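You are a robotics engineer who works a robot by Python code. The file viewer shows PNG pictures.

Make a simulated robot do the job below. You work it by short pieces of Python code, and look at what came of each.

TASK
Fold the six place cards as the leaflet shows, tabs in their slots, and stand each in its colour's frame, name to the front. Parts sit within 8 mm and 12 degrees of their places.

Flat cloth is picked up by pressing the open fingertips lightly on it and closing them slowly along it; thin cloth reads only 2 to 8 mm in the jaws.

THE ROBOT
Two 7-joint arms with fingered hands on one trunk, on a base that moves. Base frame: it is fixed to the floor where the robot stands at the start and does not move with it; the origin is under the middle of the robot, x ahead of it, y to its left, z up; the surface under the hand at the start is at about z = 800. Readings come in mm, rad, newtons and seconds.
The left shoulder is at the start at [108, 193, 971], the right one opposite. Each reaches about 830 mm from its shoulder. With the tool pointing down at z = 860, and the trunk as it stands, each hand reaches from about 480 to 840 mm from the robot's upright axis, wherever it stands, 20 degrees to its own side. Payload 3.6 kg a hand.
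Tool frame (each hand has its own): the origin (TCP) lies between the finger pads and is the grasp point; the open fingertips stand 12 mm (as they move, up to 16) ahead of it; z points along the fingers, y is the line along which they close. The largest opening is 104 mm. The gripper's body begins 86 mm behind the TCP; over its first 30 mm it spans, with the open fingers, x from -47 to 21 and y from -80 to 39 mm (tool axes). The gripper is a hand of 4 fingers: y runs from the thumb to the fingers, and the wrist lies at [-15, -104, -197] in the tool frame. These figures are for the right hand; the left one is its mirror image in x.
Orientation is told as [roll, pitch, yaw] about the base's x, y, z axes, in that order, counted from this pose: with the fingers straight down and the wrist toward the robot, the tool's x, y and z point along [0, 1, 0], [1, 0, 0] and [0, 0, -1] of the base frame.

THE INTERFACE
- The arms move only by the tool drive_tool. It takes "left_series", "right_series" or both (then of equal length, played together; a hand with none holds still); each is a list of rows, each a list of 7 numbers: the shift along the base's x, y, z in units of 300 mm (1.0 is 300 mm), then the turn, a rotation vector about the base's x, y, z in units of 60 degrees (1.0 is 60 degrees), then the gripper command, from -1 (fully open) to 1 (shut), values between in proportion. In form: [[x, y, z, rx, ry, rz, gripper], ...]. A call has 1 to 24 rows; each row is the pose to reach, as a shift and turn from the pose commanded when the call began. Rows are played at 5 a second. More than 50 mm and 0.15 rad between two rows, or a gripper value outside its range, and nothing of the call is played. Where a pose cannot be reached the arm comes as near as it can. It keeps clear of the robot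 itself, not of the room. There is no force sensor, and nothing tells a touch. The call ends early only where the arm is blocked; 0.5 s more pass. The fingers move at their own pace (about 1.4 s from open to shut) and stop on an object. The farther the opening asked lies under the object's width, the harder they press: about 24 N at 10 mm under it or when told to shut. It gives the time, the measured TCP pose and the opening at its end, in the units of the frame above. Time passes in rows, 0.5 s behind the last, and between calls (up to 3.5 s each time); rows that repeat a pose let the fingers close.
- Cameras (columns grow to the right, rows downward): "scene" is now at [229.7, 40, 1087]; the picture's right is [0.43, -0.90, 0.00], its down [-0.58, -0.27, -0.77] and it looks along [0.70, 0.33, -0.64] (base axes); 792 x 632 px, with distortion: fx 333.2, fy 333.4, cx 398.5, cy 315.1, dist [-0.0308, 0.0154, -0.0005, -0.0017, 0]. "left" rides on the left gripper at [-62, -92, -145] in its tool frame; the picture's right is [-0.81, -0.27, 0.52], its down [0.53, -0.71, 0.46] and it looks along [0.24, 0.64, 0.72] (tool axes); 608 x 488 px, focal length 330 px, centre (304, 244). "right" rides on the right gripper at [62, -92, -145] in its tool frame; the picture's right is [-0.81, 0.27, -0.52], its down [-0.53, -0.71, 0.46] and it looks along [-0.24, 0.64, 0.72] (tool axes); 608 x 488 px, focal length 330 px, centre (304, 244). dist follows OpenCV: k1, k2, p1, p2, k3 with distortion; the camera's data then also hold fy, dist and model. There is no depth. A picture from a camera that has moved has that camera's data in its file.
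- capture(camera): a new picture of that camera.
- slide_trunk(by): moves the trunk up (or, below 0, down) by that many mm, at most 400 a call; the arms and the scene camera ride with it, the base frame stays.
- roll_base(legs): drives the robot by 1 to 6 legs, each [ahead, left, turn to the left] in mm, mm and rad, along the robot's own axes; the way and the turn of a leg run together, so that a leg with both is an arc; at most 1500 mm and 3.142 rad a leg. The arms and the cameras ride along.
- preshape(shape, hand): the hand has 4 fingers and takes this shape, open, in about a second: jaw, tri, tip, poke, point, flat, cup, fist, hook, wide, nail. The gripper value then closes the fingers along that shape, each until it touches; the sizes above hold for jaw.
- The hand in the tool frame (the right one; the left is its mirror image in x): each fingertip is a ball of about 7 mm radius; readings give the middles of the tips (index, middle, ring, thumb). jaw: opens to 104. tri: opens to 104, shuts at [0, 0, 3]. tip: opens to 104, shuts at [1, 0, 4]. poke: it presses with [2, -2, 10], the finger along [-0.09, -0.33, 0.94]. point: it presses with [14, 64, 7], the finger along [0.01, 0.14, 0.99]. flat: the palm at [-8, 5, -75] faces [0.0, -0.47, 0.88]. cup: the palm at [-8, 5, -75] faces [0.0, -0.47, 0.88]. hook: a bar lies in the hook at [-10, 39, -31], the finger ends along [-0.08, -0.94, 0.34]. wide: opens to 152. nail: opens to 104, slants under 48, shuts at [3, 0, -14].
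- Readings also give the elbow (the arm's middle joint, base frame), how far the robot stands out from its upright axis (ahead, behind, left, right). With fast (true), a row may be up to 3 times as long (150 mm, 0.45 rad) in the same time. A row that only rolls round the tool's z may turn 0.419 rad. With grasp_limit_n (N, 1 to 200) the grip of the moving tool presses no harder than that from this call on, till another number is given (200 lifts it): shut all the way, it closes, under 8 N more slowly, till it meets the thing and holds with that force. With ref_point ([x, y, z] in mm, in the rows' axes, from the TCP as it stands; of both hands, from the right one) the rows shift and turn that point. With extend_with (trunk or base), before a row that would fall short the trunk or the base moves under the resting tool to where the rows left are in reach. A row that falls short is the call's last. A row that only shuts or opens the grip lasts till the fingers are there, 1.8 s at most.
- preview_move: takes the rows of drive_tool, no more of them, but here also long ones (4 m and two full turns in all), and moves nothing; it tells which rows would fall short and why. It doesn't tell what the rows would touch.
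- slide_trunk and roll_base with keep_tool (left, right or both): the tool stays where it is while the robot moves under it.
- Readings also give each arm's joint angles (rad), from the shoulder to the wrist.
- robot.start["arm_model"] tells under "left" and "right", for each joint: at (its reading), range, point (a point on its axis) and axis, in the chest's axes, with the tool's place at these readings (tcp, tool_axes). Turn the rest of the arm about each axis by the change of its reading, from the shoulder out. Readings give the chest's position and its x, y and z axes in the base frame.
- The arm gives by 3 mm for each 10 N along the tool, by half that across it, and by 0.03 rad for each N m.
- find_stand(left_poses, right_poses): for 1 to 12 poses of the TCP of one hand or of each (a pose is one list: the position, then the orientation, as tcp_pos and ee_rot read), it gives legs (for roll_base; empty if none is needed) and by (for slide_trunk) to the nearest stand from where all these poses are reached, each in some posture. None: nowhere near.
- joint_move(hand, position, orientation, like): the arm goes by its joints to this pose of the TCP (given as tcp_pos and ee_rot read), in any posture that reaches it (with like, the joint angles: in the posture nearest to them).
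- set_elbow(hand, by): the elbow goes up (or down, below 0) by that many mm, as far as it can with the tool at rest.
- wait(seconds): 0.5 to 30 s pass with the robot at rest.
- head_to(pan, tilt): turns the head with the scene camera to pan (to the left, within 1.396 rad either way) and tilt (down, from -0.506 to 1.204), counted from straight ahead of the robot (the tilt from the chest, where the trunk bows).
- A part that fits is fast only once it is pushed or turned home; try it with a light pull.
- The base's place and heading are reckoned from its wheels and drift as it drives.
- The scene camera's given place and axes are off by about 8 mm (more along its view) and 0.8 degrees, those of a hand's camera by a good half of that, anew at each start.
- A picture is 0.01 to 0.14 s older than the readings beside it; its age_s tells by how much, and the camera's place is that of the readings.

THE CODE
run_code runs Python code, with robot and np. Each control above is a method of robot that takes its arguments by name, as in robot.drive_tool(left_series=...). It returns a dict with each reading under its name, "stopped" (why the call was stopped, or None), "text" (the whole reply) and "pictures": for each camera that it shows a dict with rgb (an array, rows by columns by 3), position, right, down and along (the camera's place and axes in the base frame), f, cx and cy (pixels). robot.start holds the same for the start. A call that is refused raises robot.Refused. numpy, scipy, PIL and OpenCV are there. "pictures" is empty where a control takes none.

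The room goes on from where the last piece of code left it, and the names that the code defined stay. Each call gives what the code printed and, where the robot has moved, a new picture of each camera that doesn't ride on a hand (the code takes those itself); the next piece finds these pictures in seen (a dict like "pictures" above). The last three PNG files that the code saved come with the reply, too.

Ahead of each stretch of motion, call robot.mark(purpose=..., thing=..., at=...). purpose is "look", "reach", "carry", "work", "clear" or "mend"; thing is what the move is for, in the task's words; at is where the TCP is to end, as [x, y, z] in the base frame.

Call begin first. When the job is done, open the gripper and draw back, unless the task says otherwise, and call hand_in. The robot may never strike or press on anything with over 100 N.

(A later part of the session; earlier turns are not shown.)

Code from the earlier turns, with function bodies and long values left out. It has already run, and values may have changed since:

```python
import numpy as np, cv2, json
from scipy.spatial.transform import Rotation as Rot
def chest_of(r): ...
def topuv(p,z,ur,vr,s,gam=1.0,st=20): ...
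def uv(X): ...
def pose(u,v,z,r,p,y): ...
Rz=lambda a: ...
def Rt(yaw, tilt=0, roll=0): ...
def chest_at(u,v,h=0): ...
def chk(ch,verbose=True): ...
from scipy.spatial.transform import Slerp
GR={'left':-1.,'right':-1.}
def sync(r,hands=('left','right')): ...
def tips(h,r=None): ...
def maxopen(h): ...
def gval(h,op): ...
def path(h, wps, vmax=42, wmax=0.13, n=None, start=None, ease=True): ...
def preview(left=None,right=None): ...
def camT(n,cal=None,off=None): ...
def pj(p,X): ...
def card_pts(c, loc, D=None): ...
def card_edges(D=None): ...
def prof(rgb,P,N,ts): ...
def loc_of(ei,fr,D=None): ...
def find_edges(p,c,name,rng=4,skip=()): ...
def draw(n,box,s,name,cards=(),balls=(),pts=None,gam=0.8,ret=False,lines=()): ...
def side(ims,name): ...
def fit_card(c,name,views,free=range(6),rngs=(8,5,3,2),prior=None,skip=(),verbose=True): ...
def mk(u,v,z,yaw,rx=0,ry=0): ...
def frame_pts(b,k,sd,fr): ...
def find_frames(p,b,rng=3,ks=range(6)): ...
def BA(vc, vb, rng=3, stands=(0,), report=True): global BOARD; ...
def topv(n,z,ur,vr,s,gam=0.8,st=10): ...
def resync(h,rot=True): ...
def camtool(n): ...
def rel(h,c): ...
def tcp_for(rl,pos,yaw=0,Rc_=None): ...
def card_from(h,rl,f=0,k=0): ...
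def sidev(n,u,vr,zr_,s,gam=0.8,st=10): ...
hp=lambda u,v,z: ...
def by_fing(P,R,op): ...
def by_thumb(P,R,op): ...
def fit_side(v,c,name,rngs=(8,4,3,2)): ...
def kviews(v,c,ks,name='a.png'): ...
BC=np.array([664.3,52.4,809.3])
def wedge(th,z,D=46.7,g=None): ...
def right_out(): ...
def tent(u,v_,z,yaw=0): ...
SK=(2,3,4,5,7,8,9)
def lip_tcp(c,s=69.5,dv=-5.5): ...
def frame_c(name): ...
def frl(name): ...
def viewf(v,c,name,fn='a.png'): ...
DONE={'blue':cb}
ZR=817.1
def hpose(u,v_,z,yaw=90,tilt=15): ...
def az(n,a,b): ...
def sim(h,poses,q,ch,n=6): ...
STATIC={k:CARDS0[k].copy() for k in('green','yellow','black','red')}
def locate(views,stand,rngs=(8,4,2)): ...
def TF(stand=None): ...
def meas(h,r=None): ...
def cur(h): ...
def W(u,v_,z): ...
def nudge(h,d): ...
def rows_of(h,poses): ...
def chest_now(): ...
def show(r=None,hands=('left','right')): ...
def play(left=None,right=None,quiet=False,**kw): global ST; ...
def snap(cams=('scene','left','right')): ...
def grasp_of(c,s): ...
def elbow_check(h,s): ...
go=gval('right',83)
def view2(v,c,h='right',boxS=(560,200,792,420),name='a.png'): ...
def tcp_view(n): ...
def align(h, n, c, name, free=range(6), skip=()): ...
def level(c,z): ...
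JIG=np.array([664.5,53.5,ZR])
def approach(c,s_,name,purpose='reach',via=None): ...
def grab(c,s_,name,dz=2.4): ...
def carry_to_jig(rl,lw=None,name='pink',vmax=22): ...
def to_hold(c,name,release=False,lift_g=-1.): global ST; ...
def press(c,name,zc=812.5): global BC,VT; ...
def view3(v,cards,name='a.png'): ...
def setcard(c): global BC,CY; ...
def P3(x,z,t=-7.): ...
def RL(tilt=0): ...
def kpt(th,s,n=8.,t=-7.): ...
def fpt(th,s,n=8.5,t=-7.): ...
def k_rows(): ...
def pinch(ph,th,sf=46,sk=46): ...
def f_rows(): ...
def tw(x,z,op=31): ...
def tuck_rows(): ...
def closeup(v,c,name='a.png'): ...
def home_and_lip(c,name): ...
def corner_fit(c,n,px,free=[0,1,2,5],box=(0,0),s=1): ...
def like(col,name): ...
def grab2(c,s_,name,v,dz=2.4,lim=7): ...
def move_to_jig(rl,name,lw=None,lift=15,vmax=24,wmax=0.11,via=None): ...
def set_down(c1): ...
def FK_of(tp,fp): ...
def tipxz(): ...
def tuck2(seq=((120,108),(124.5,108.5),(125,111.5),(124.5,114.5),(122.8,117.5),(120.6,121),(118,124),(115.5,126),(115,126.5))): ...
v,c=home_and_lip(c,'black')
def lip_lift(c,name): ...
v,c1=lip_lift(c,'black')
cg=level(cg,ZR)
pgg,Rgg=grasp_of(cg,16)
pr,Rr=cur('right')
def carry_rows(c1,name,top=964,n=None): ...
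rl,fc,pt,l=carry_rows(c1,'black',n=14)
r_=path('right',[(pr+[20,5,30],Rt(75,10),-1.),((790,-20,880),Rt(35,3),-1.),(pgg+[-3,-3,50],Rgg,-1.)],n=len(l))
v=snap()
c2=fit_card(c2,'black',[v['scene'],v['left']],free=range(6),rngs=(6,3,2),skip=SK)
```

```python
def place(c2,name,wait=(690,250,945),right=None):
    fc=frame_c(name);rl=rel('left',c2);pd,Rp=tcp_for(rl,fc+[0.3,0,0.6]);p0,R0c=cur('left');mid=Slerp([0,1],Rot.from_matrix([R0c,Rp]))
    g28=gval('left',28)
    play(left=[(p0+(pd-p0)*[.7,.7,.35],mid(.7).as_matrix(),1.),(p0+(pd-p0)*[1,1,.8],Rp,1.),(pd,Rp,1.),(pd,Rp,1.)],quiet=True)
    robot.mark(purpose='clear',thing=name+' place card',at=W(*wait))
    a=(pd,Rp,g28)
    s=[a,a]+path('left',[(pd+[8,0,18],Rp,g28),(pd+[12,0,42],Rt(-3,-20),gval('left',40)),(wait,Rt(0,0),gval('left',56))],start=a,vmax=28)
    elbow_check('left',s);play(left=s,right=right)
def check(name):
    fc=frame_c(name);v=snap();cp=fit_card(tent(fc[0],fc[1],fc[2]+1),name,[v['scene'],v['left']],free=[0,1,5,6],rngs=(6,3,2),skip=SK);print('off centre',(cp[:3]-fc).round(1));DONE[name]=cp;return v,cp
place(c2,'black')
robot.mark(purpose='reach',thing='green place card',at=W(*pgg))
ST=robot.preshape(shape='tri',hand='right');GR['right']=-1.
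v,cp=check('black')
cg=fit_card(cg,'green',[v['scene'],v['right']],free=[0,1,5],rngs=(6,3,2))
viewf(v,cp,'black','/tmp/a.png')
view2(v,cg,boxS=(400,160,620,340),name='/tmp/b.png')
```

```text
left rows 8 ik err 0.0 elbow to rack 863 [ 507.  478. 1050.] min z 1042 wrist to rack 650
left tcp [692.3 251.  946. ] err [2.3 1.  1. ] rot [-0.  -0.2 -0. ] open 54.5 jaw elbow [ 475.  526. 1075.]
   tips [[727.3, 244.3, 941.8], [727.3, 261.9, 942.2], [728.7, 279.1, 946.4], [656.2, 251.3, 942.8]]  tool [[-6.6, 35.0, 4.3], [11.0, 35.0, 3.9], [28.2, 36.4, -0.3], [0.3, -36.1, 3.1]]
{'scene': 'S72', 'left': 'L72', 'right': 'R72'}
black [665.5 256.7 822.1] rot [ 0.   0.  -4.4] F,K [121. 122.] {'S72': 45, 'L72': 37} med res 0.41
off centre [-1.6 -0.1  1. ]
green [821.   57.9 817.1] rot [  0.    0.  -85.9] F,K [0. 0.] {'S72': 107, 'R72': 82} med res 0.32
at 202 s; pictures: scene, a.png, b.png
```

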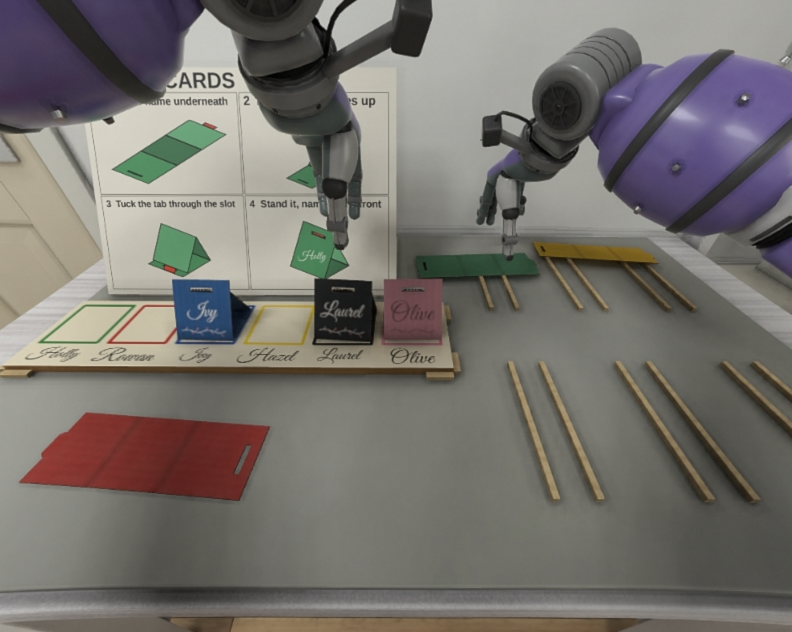

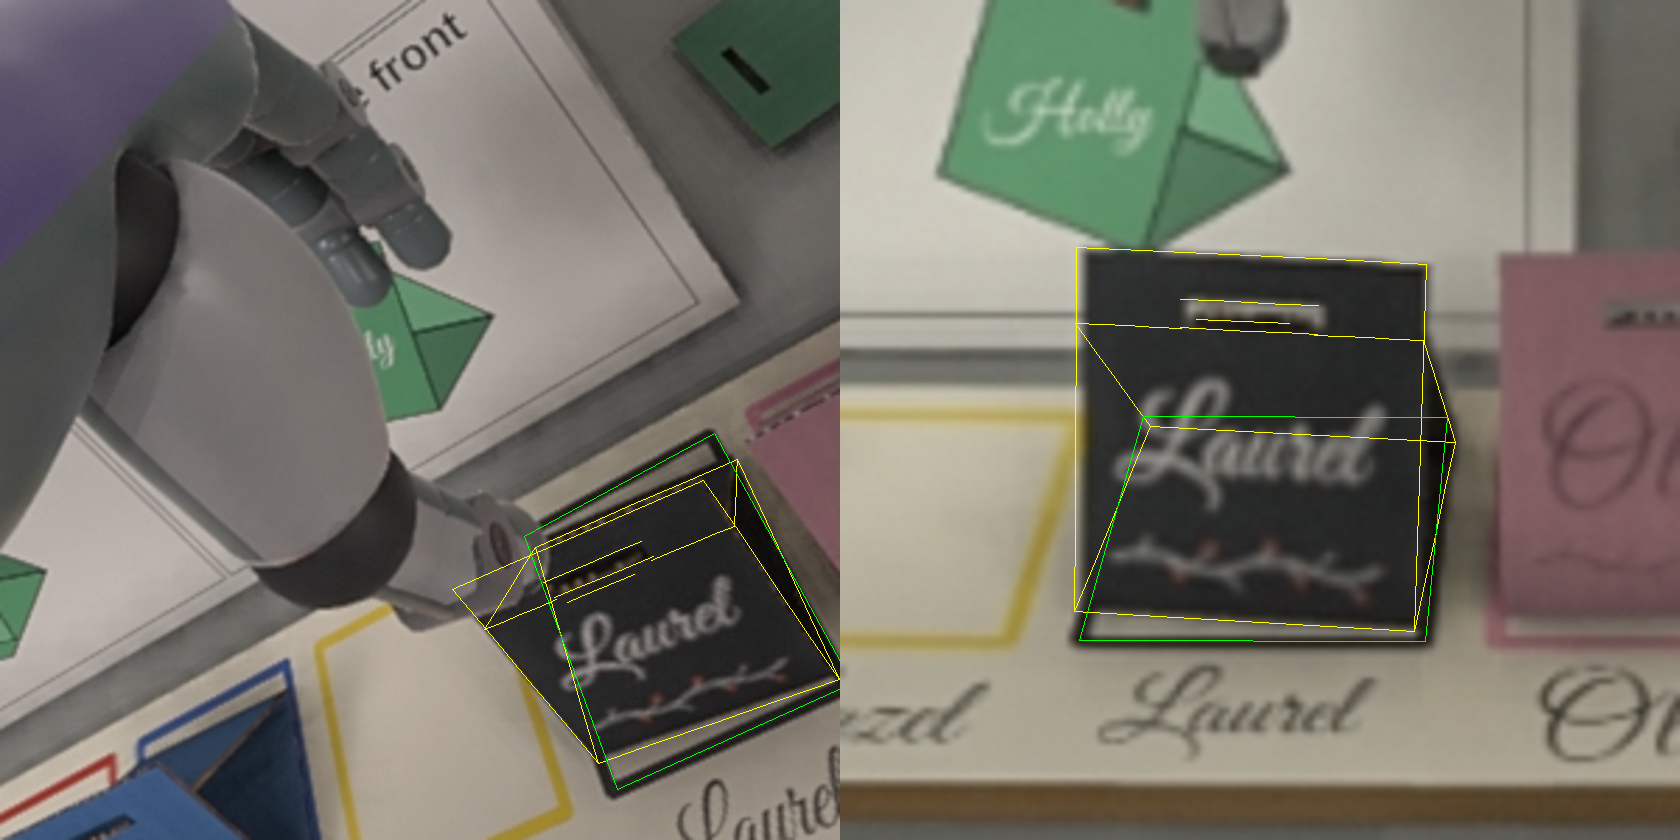

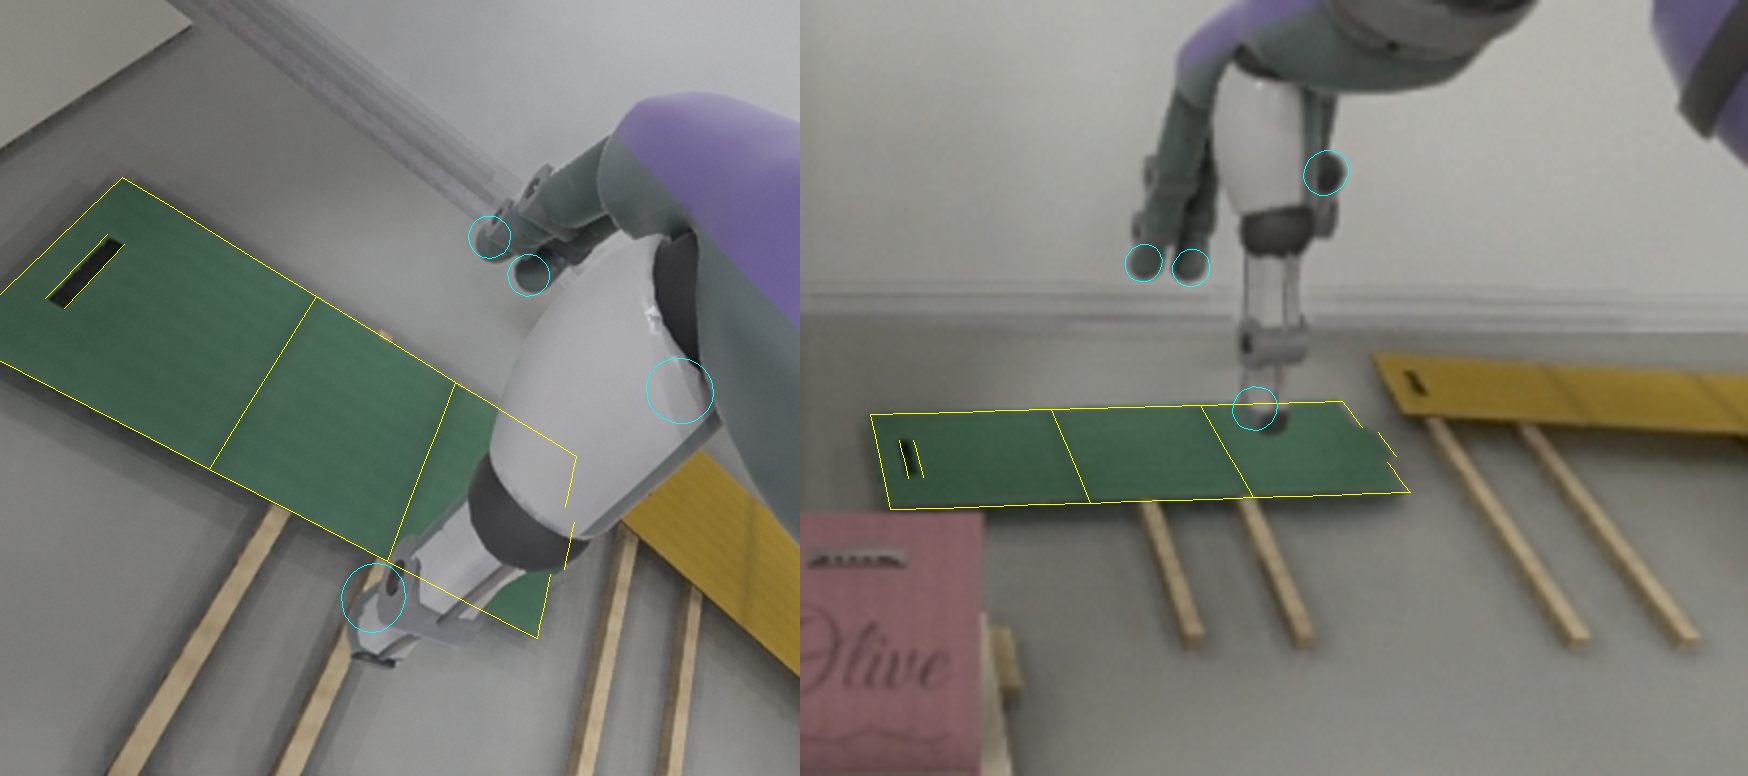

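```python
cr=fit_card(cg,'green',[v['right']],free=[0,1,2,5],rngs=(5,3,2))
im=topv(v['right'],815.9,(700,890),(-10,110),6);im.save('/tmp/a.png')
print(grasp_of(cr,14)[0],tcp_view(v['right'])[0],cur('right')[0])
```

```text
green [820.9  57.7 817.1] rot [  0.   0. -86.] F,K [0. 0.] {'R72': 83} med res 0.21
[821.823  43.739 821.   ] [819.058  41.434 870.169] [820.107  41.147 871.   ]
at 202 s; pictures: a.png
```

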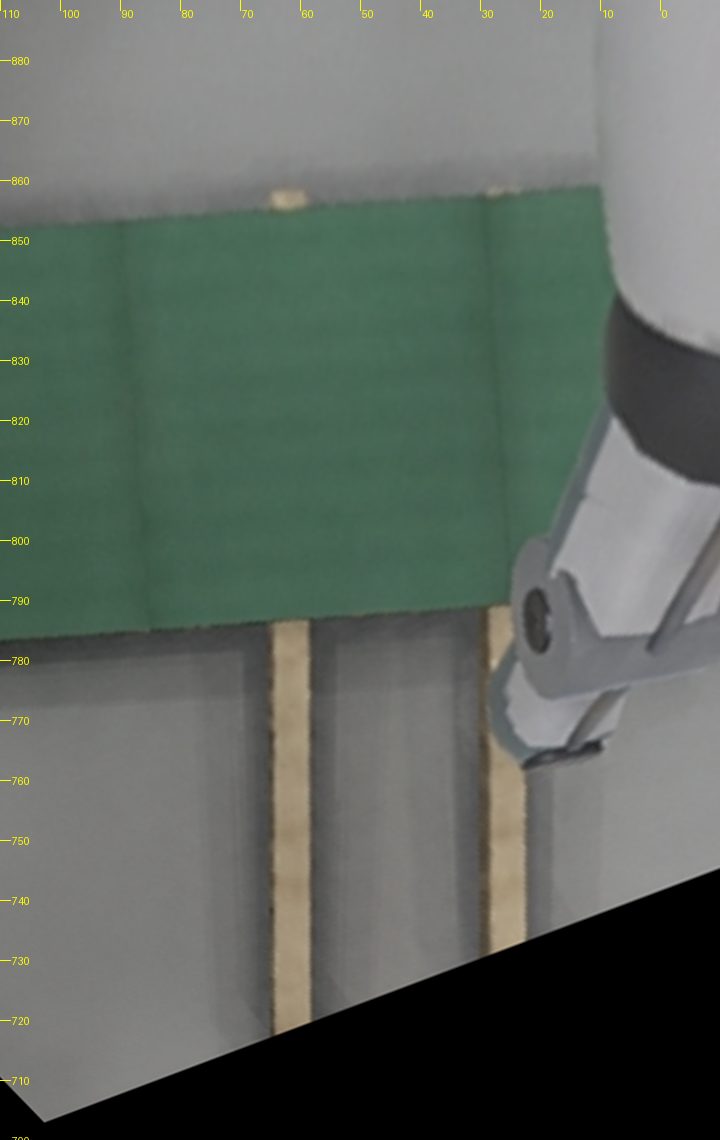

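```python
cg=level(cr,ZR);pg,Rg=grasp_of(cg,16.5)
robot.mark(purpose='reach',thing='green place card',at=W(*pg))
s=path('right',[(pg+[0,0,28],Rg,go),(pg+[0,0,11],Rg,go)],vmax=20)
play(right=s+[s[-1]])
v=snap(('scene','right'));c1=fit_card(cg,'green',[v['right']],free=[0,1,2,5],rngs=(5,3,2));print(tcp_view(v['right'])[0],cur('right')[0])
view2(v,c1,boxS=(400,160,620,340),name='/tmp/a.png')
```

```text
right tcp [821.3  42.6 832.5] err [-0.7  1.4  0.5] rot [ 0.  -0.1  0.2] open 83.7 tri elbow [ 503. -158.  956.]
   tips [[868.5, 54.5, 828.2], [871.1, 37.5, 828.6], [816.5, 17.5, 887.4], [772.4, 39.5, 829.5]]  tool [[8.4, 47.9, 4.3], [-8.8, 49.3, 3.9], [-24.7, -6.6, -54.9], [0.4, -49.0, 3.0]]
{'scene': 'S73', 'right': 'R73'}
green [821.6  59.6 816.6] rot [  0.   0. -86.] F,K [0. 0.] {'R73': 86} med res 0.13
[821.116  42.419 832.286] [821.997  41.245 832.   ]
at 204 s; pictures: scene, a.png
```

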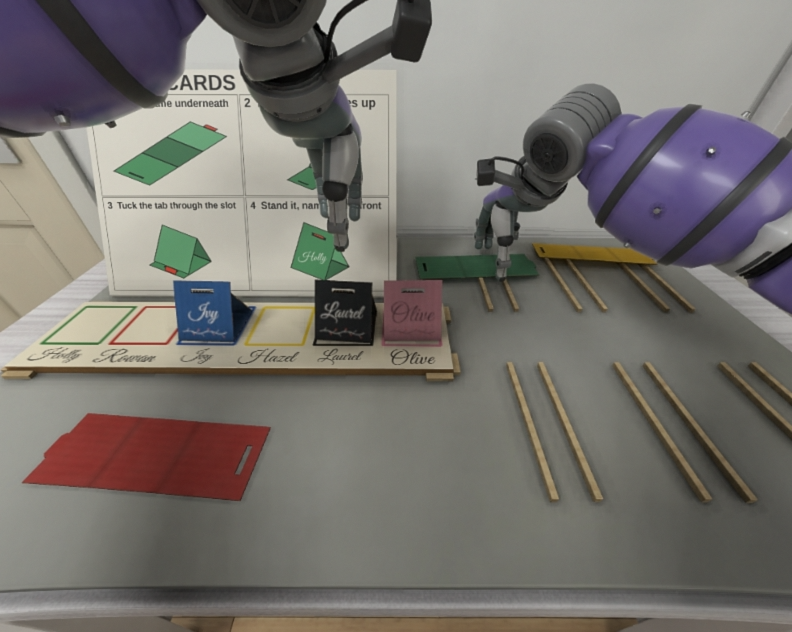

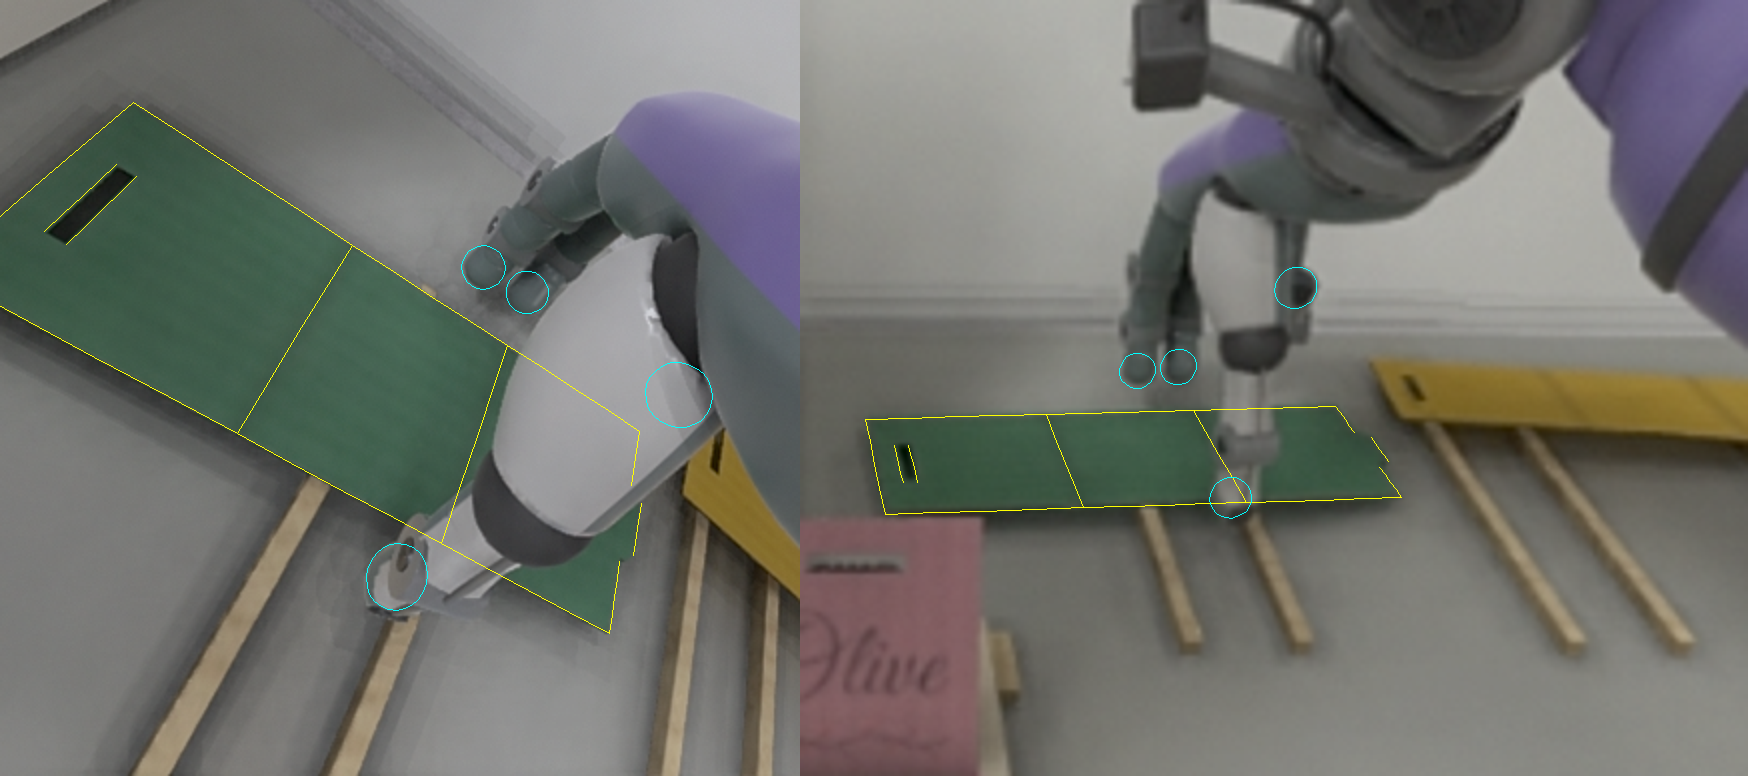

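```python
v,c1,rl=grab2(cg,15.7,'green',v)
view2(v,c1,boxS=(400,160,620,340),name='/tmp/a.png')
```

```text
green [821.6  59.6 816.6] rot [  0.   0. -86.] F,K [0. 0.] {'R73': 86} med res 0.13
offset [-1.6 -0.8  0.8]
right tcp [824.8  45.4 820.4] err [2.9 3.3 0.9] rot [-0.1 -0.4  0. ] open 64.4 tri elbow [ 505. -156.  951.]
   tips [[862.6, 56.2, 816.5], [862.7, 39.1, 816.9], [819.6, 19.6, 881.7], [784.3, 42.4, 817.5]]  tool [[8.2, 38.4, 4.1], [-8.9, 37.3, 3.7], [-25.5, -6.7, -61.3], [-0.1, -40.7, 2.7]]
{'scene': 'S74', 'right': 'R74'}
green [822.5  59.  816.9] rot [ -1.   -0.2 -85.5] F,K [0. 0.] {'R74': 81} med res 0.14
in hand [14.715 -0.82   3.242]
at 206 s; pictures: scene, a.png
```

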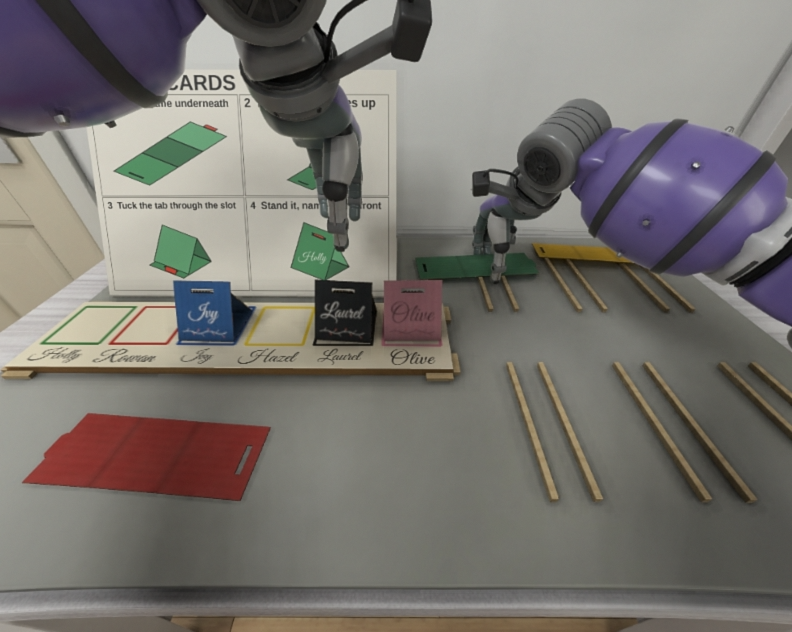

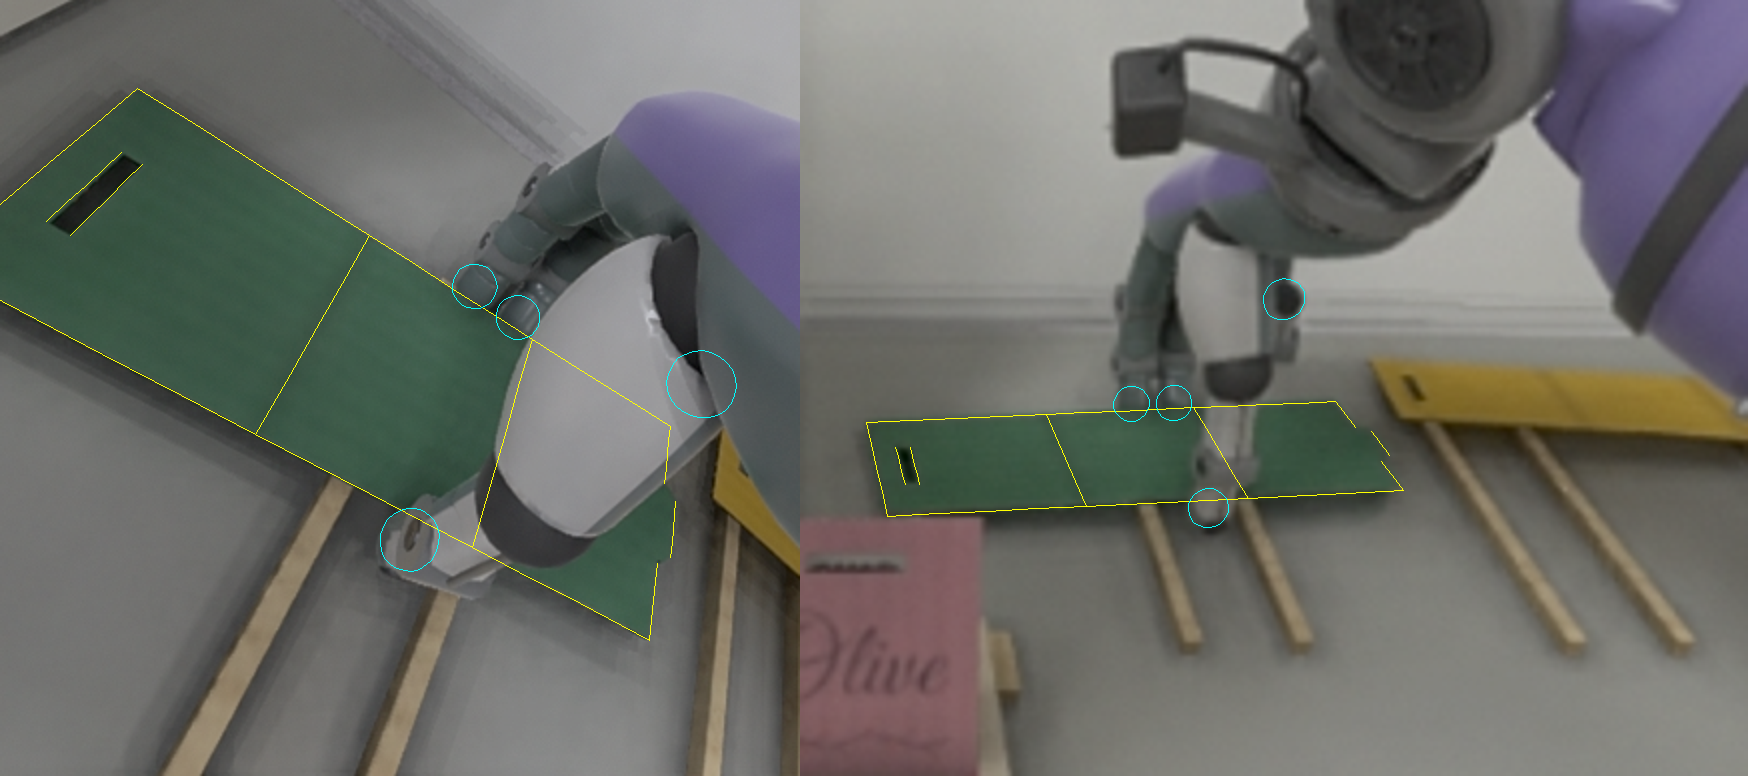

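```python
nudge('right',(2.2,1.5,1.2))
p0,R0c=cur('right');pt,Rj=tcp_for(rl,JIG);mid=Slerp([0,1],Rot.from_matrix([R0c,Rj]));g=GR['right'];up=np.array([0,0,1.]);lift=15
via=[(p0+[-2,-2,14],mid(.08).as_matrix(),g),(p0+[-18,-8,16],mid(.45).as_matrix(),g),(p0+[-62,-4,16],mid(.8).as_matrix(),g)]
a=(p0+[0,0,9],R0c,g)
s=path('right',via+[(p0+(pt-p0)*0.95+up*(lift-2),mid(.97).as_matrix(),g),(pt+up*8,Rj,g)],vmax=24,wmax=0.11,start=a)
def outline(p,R,rl):
    c_=np.r_[p+R@rl[0],Rot.from_matrix(R@rl[1]).as_rotvec(),0,0];t=np.linspace(0,1,12)
    return card_pts(c_,[(-102+195*x,y) for x in t for y in(-34,34)]+[(x,-34+68*y) for y in t for x in (-102,93)])
for p_,R_,_ in s:
    o=outline(p_,R_,rl);d=np.hypot(np.maximum(np.abs(o[:,0]-667)-31,0),np.maximum(141-o[:,1],0))
    print(p_.round(),'to pink %.0f'%d.min(),'max u %.0f'%o[:,0].max(),'max v %.0f'%o[:,1].max())
elbow_check('right',s)
```

```text
[823.  42. 833.] to pink 75 max u 867 max v 163
[822.  41. 835.] to pink 65 max u 871 max v 162
[820.  40. 835.] to pink 55 max u 875 max v 161
[818.  39. 836.] to pink 44 max u 879 max v 159
[815.  37. 836.] to pink 36 max u 882 max v 156
[812.  36. 837.] to pink 34 max u 884 max v 152
[808.  36. 837.] to pink 35 max u 884 max v 146
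[803.  36. 837.] to pink 32 max u 883 max v 140
[796.  36. 837.] to pink 24 max u 878 max v 133
[787.  37. 837.] to pink 17 max u 871 max v 125
[776.  38. 837.] to pink 25 max u 861 max v 116
[764.  39. 837.] to pink 34 max u 849 max v 107
[748.  42. 837.] to pink 39 max u 832 max v 102
[727.  46. 836.] to pink 45 max u 809 max v 99
[706.  51. 835.] to pink 49 max u 787 max v 97
[690.  53. 834.] to pink 51 max u 770 max v 93
[679.  54. 828.] to pink 54 max u 758 max v 88
right rows 17 ik err 0.2 elbow to rack 180 [ 470. -205.  924.] min z 924 wrist to rack 318
at 206 s; pictures: none, as the robot has not moved
```

```python
via=[(p0+[-2,-3,14],mid(.08).as_matrix(),g),(p0+[-14,-14,16],mid(.45).as_matrix(),g),(p0+[-56,-11,16],mid(.8).as_matrix(),g)]
STATIC.pop('green',None)
v,c1=move_to_jig(rl,'green',via=via,wmax=0.12)
view2(v,c1,boxS=(420,220,680,460),name='/tmp/a.png')
```

```text
right rows 20 ik err 0.2 elbow to rack 180 [ 469. -205.  920.] min z 920 wrist to rack 311
right tcp [679.7  55.9 821.3] err [0.4 1.7 0.8] rot [-0.1 -0.3 -0.2] open 64.4 tri elbow [ 468. -202.  918.]
   tips [[671.8, 92.8, 817.6], [689.0, 93.1, 818.0], [705.7, 51.0, 887.4], [679.2, 15.2, 818.1]]  tool [[8.3, 36.8, 4.2], [-8.9, 37.3, 3.7], [-25.6, -3.7, -66.3], [-0.1, -40.7, 2.7]]
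{'scene': 'S75', 'right': 'R75'}
green [663.4  51.6 815.4] rot [-0.   0.  -0.1] F,K [0. 0.] {'S75': 87, 'R75': 95} med res 0.17
in hand [14.484 -1.242  3.379]
at 210 s; pictures: scene, a.png
```

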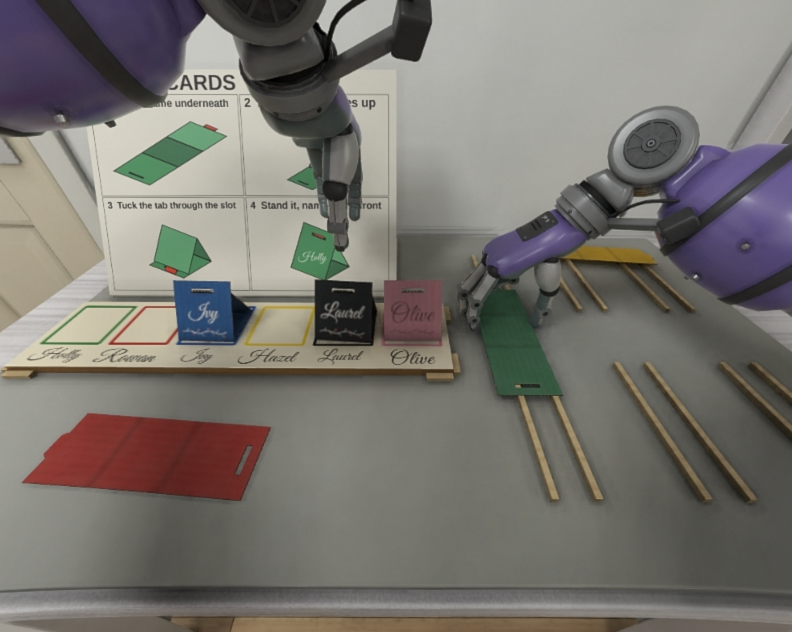

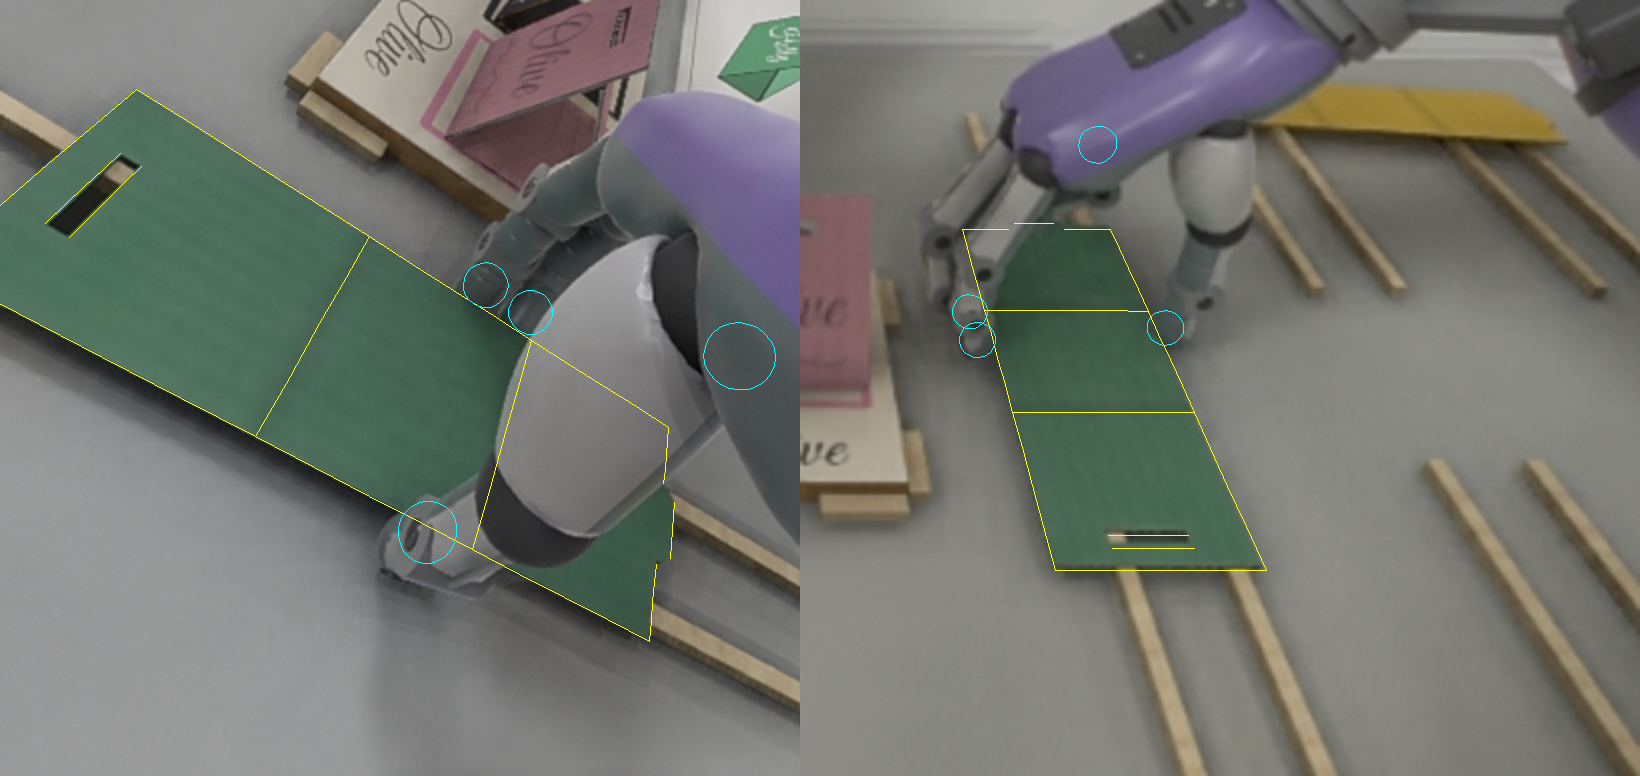

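```python
p,R=cur('right');g=GR['right']
play(right=[(p+[0,0,-0.3],R,go)]*2,quiet=True)
c=to_hold(mk(664.3,53.3,ZR,0),'green')
v=snap(('scene','right'));cs=fit_card(c,'green',[v['scene']],free=[0,1,5],rngs=(4,3,2));cr=fit_card(c,'green',[v['right']],free=[0,1,2,5],rngs=(4,3,2))
view2(v,cs,boxS=(420,220,680,460),name='/tmp/a.png')
```

```text
right rows 5 ik err 0.0 elbow to rack 141 [ 431. -244.  912.] min z 912 wrist to rack 209
{'scene': 'S76', 'right': 'R76'}
green [662.1  54.4 817.1] rot [ 0.   0.  -0.2] F,K [0. 0.] {'S76': 125, 'R76': 107} med res 0.22
right tcp [677.9 -22.5 851.1] err [-0.4  1.1  0.7] rot [ 0.1 -0.  -0.2] open 0.0 point elbow [ 431. -243.  911.]
   tips [[663.6, 40.0, 868.5], [687.8, -44.7, 902.8], [702.8, -48.1, 902.5], [661.1, 9.0, 886.0]]  tool [[14.5, 64.8, -0.6], [-10.0, -8.0, -55.7], [-25.0, -11.3, -56.3], [16.9, 39.4, -25.5]]
{'scene': 'S77', 'right': 'R77'}
green [663.5  54.7 817.1] rot [ 0.   0.  -0.2] F,K [0. 0.] {'S77': 123} med res 0.22
green [661.9  54.4 817.1] rot [ 0.   0.  -0.2] F,K [0. 0.] {'R77': 109} med res 0.11
at 215 s; pictures: scene, a.png
```

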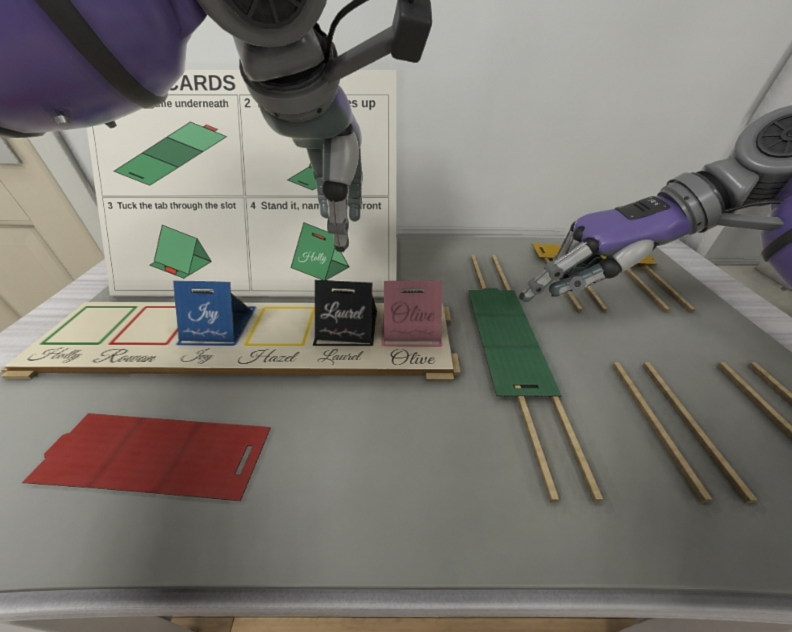

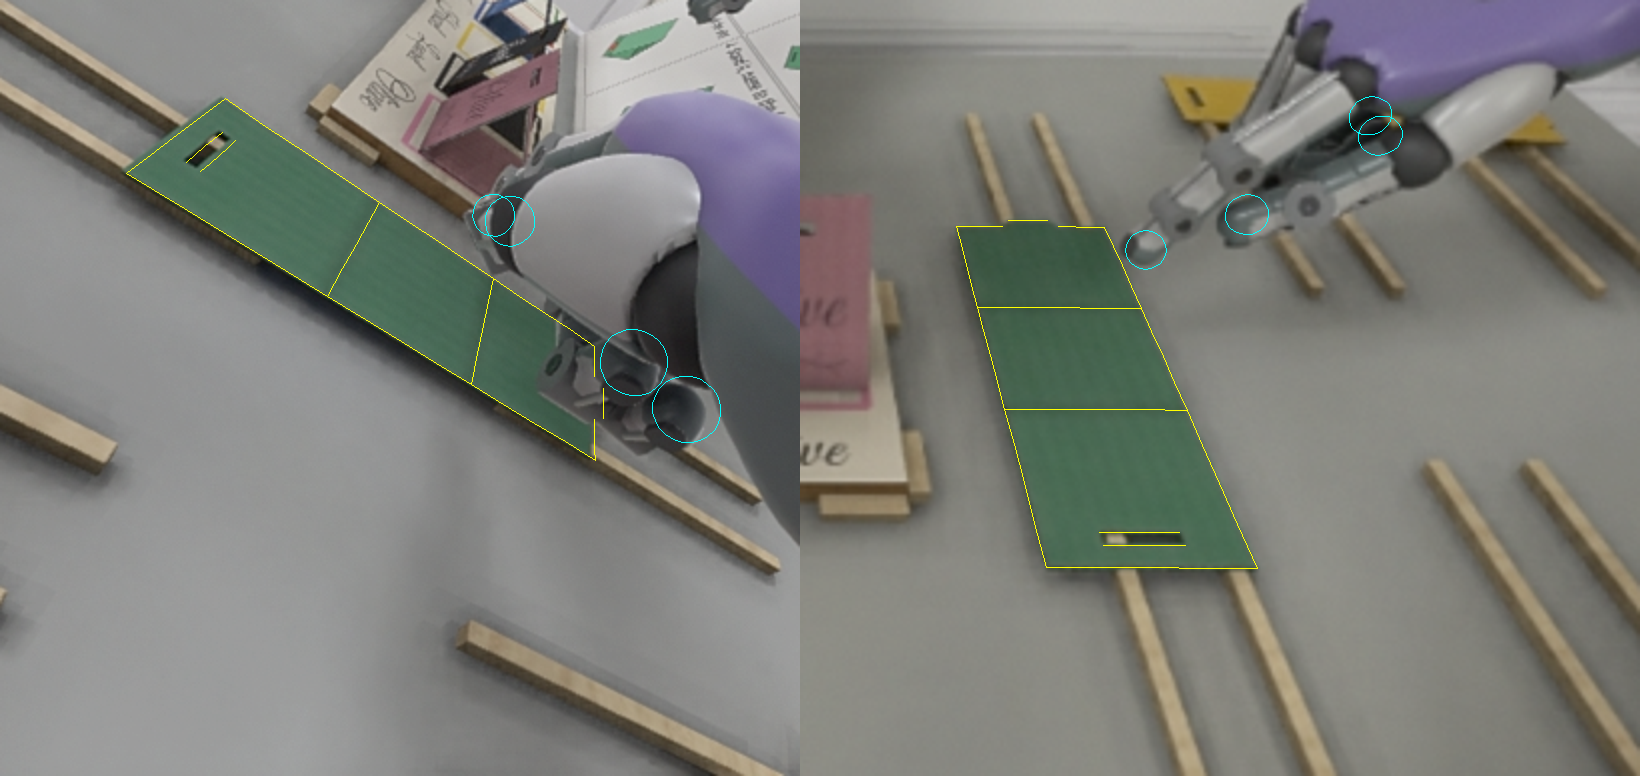

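```python
c=mk(663,54.6,ZR,-0.2);setcard(c)
v,c=press(c,'green',zc=812.3)
view3(v,[c],'/tmp/a.png')
```

```text
left tcp [729.2  45.8 855.1] err [-0.3 -1.5  0.4] rot [ 0.1 -0.1 -0.1] open 54.5 jaw elbow [ 525.  332. 1042.]
   tips [[764.2, 39.1, 850.9], [764.3, 56.7, 851.3], [765.7, 73.9, 855.5], [693.1, 46.2, 851.9]]  tool [[-6.6, 35.0, 4.3], [11.0, 35.0, 3.9], [28.2, 36.4, -0.3], [0.3, -36.1, 3.1]]
right tcp [677.6 -31.6 797.7] err [0.6 0.8 1. ] rot [ 0.6  0.1 -0.2] open 0.0 point elbow [ 415. -247.  896.]
   tips [[663.8, 29.9, 816.4], [687.6, -53.6, 850.6], [702.3, -58.2, 854.7], [660.8, -9.2, 832.3]]  tool [[14.1, 64.2, -1.4], [-10.0, -6.9, -56.9], [-24.7, -10.2, -62.1], [17.0, 30.8, -27.3]]
{'scene': 'S78', 'left': 'L78', 'right': 'R78'}
green [663.5  55.5 810.6] rot [ 0.   0.  -0.3] F,K [16.8 22. ] {'S78': 107, 'L78': 42, 'R78': 71} med res 0.27
at 218 s; pictures: scene, a.png
```

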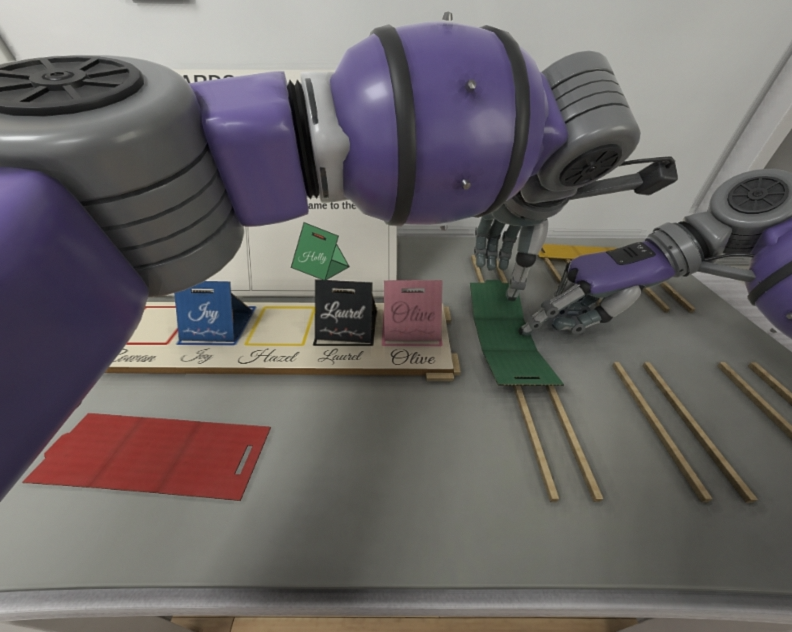

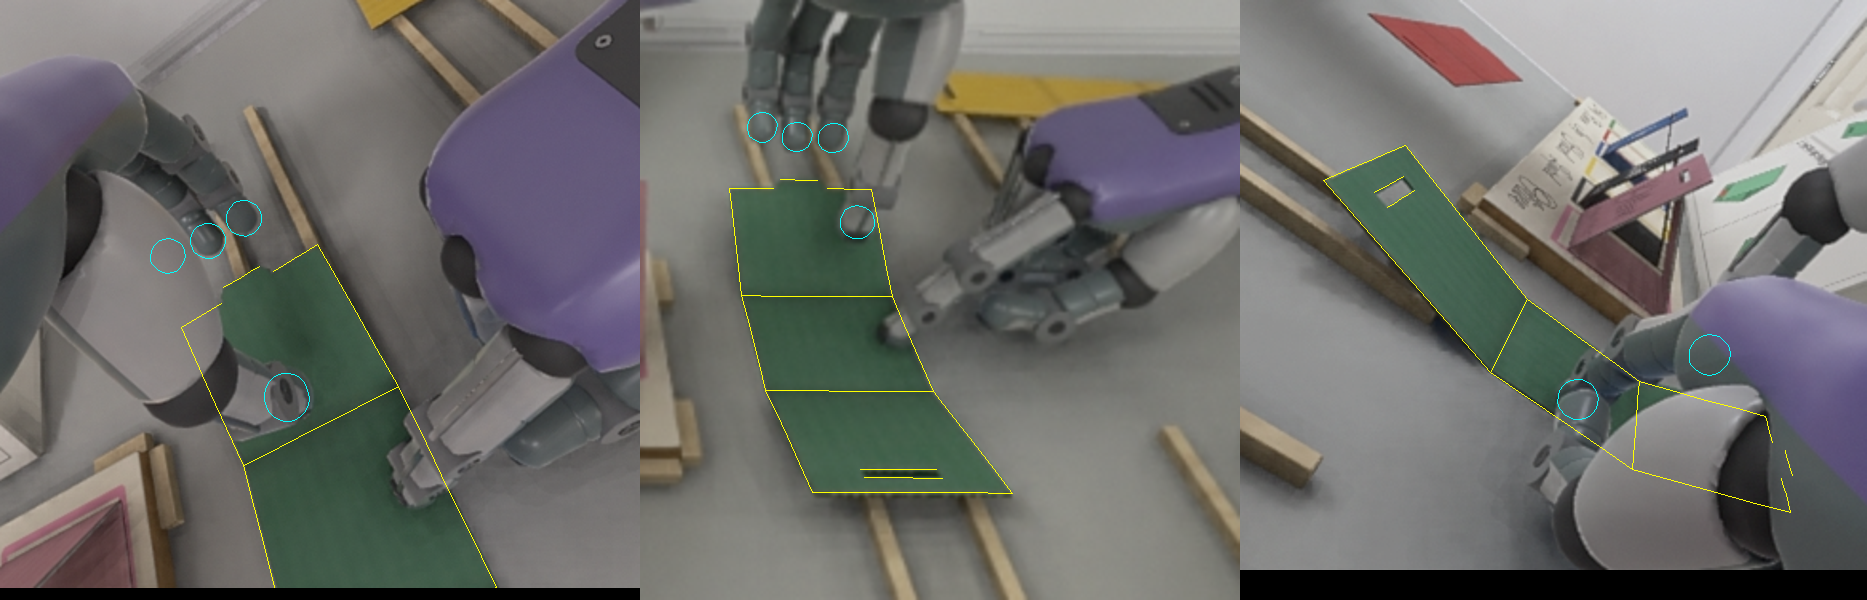

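```python
setcard(c);s=k_rows()
robot.mark(purpose='work',thing='green place card',at=W(*s[-1][0]))
play(left=s)
v=snap();c[7]=np.radians(61)
c=fit_card(c,'green',list(v.values()),free=[0,1,2,5,6,7],rngs=(10,6,3,2))
view3(v,[c],'/tmp/a.png')
```

```text
left tcp [660.4  47.9 889.4] err [ 0.2 -0.6  0.1] rot [-0.1 -0.1  0.1] open 55.9 jaw elbow [ 515.  351. 1075.]
   tips [[695.3, 40.9, 890.8], [696.1, 58.7, 890.3], [694.7, 75.3, 894.4], [625.1, 48.3, 881.3]]  tool [[-6.9, 34.8, 3.5], [10.9, 35.4, 4.1], [27.5, 34.6, -0.2], [0.3, -36.1, 3.1]]
{'scene': 'S79', 'left': 'L79', 'right': 'R79'}
green [663.6  55.2 810.7] rot [ 0.   0.  -0.5] F,K [16.7 57.7] {'S79': 115, 'L79': 64, 'R79': 70} med res 0.23
at 223 s; pictures: scene, a.png
```

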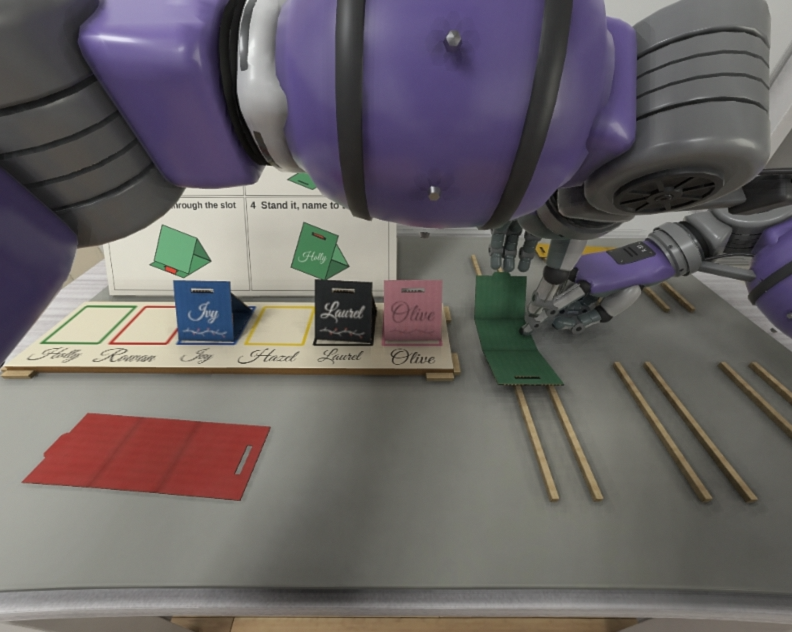

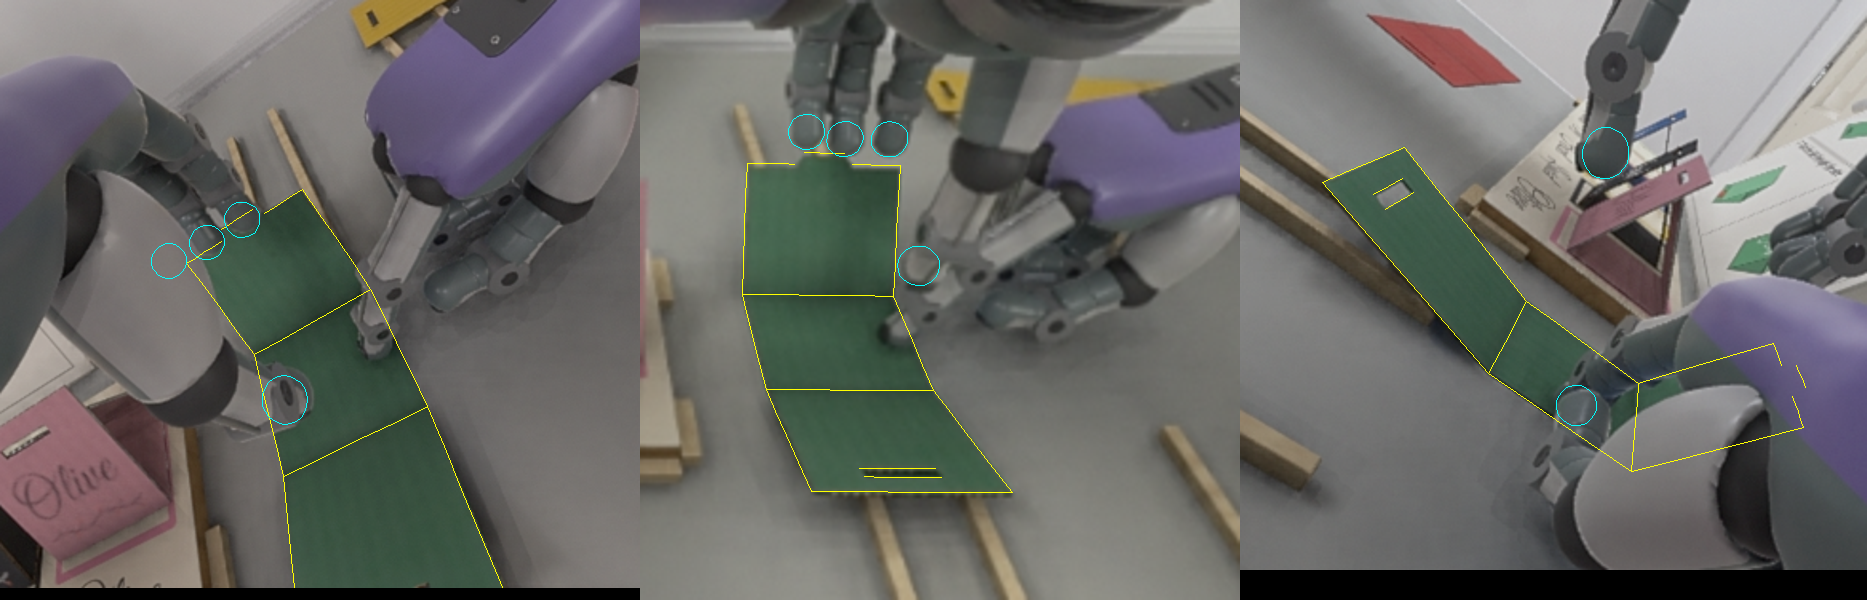

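```python
setcard(c);sa,sb=f_rows()
robot.mark(purpose='work',thing='green place card',at=W(*sb[-1][0]))
play(left=sa,quiet=True)
v=snap();c[6]=np.radians(90)
c=fit_card(c,'green',list(v.values()),free=[0,1,2,5,6,7],rngs=(10,6,3,2))
assert abs(np.degrees(c[6])-91)<6 and np.hypot(*(c[:2]-BC[:2]))<2
play(left=sb+[tw(-2,47,24)]+[tw(-1.5,46,23)]*4,grasp_limit_n=6)
print(FK_of(*tipxz()))
v=snap();c[6]=np.radians(112);c[7]=np.radians(118)
c=fit_card(c,'green',list(v.values()),free=[0,1,5,6],rngs=(10,6,3,2),skip=SK)
view3(v,[c],'/tmp/a.png')
```

```text
{'scene': 'S80', 'left': 'L80', 'right': 'R80'}
green [663.3  55.4 810.3] rot [ 0.   0.  -0.4] F,K [89.6 60.5] {'S80': 78, 'L80': 64, 'R80': 20} med res 0.30
left tcp [662.   46.5 855.9] err [ 0.  -1.7 -0.3] rot [-0.  -0.2 -0.3] open 55.9 jaw elbow [ 523.  352. 1056.]
   tips [[697.9, 40.2, 851.7], [701.8, 57.1, 852.8], [698.8, 73.0, 856.7], [631.3, 47.2, 852.4]]  tool [[-5.8, 35.9, 4.3], [11.2, 39.6, 3.3], [27.1, 36.4, -0.7], [0.3, -30.7, 3.4]]
(np.float64(98.00486599026311), np.float64(92.30309597621806))
{'scene': 'S81', 'left': 'L81', 'right': 'R81'}
green [662.7  54.  810.3] rot [ 0.   0.  -0.3] F,K [114.2 118. ] {'S81': 10, 'L81': 15, 'R81': 43} med res 0.50
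at 232 s; pictures: scene, a.png
```

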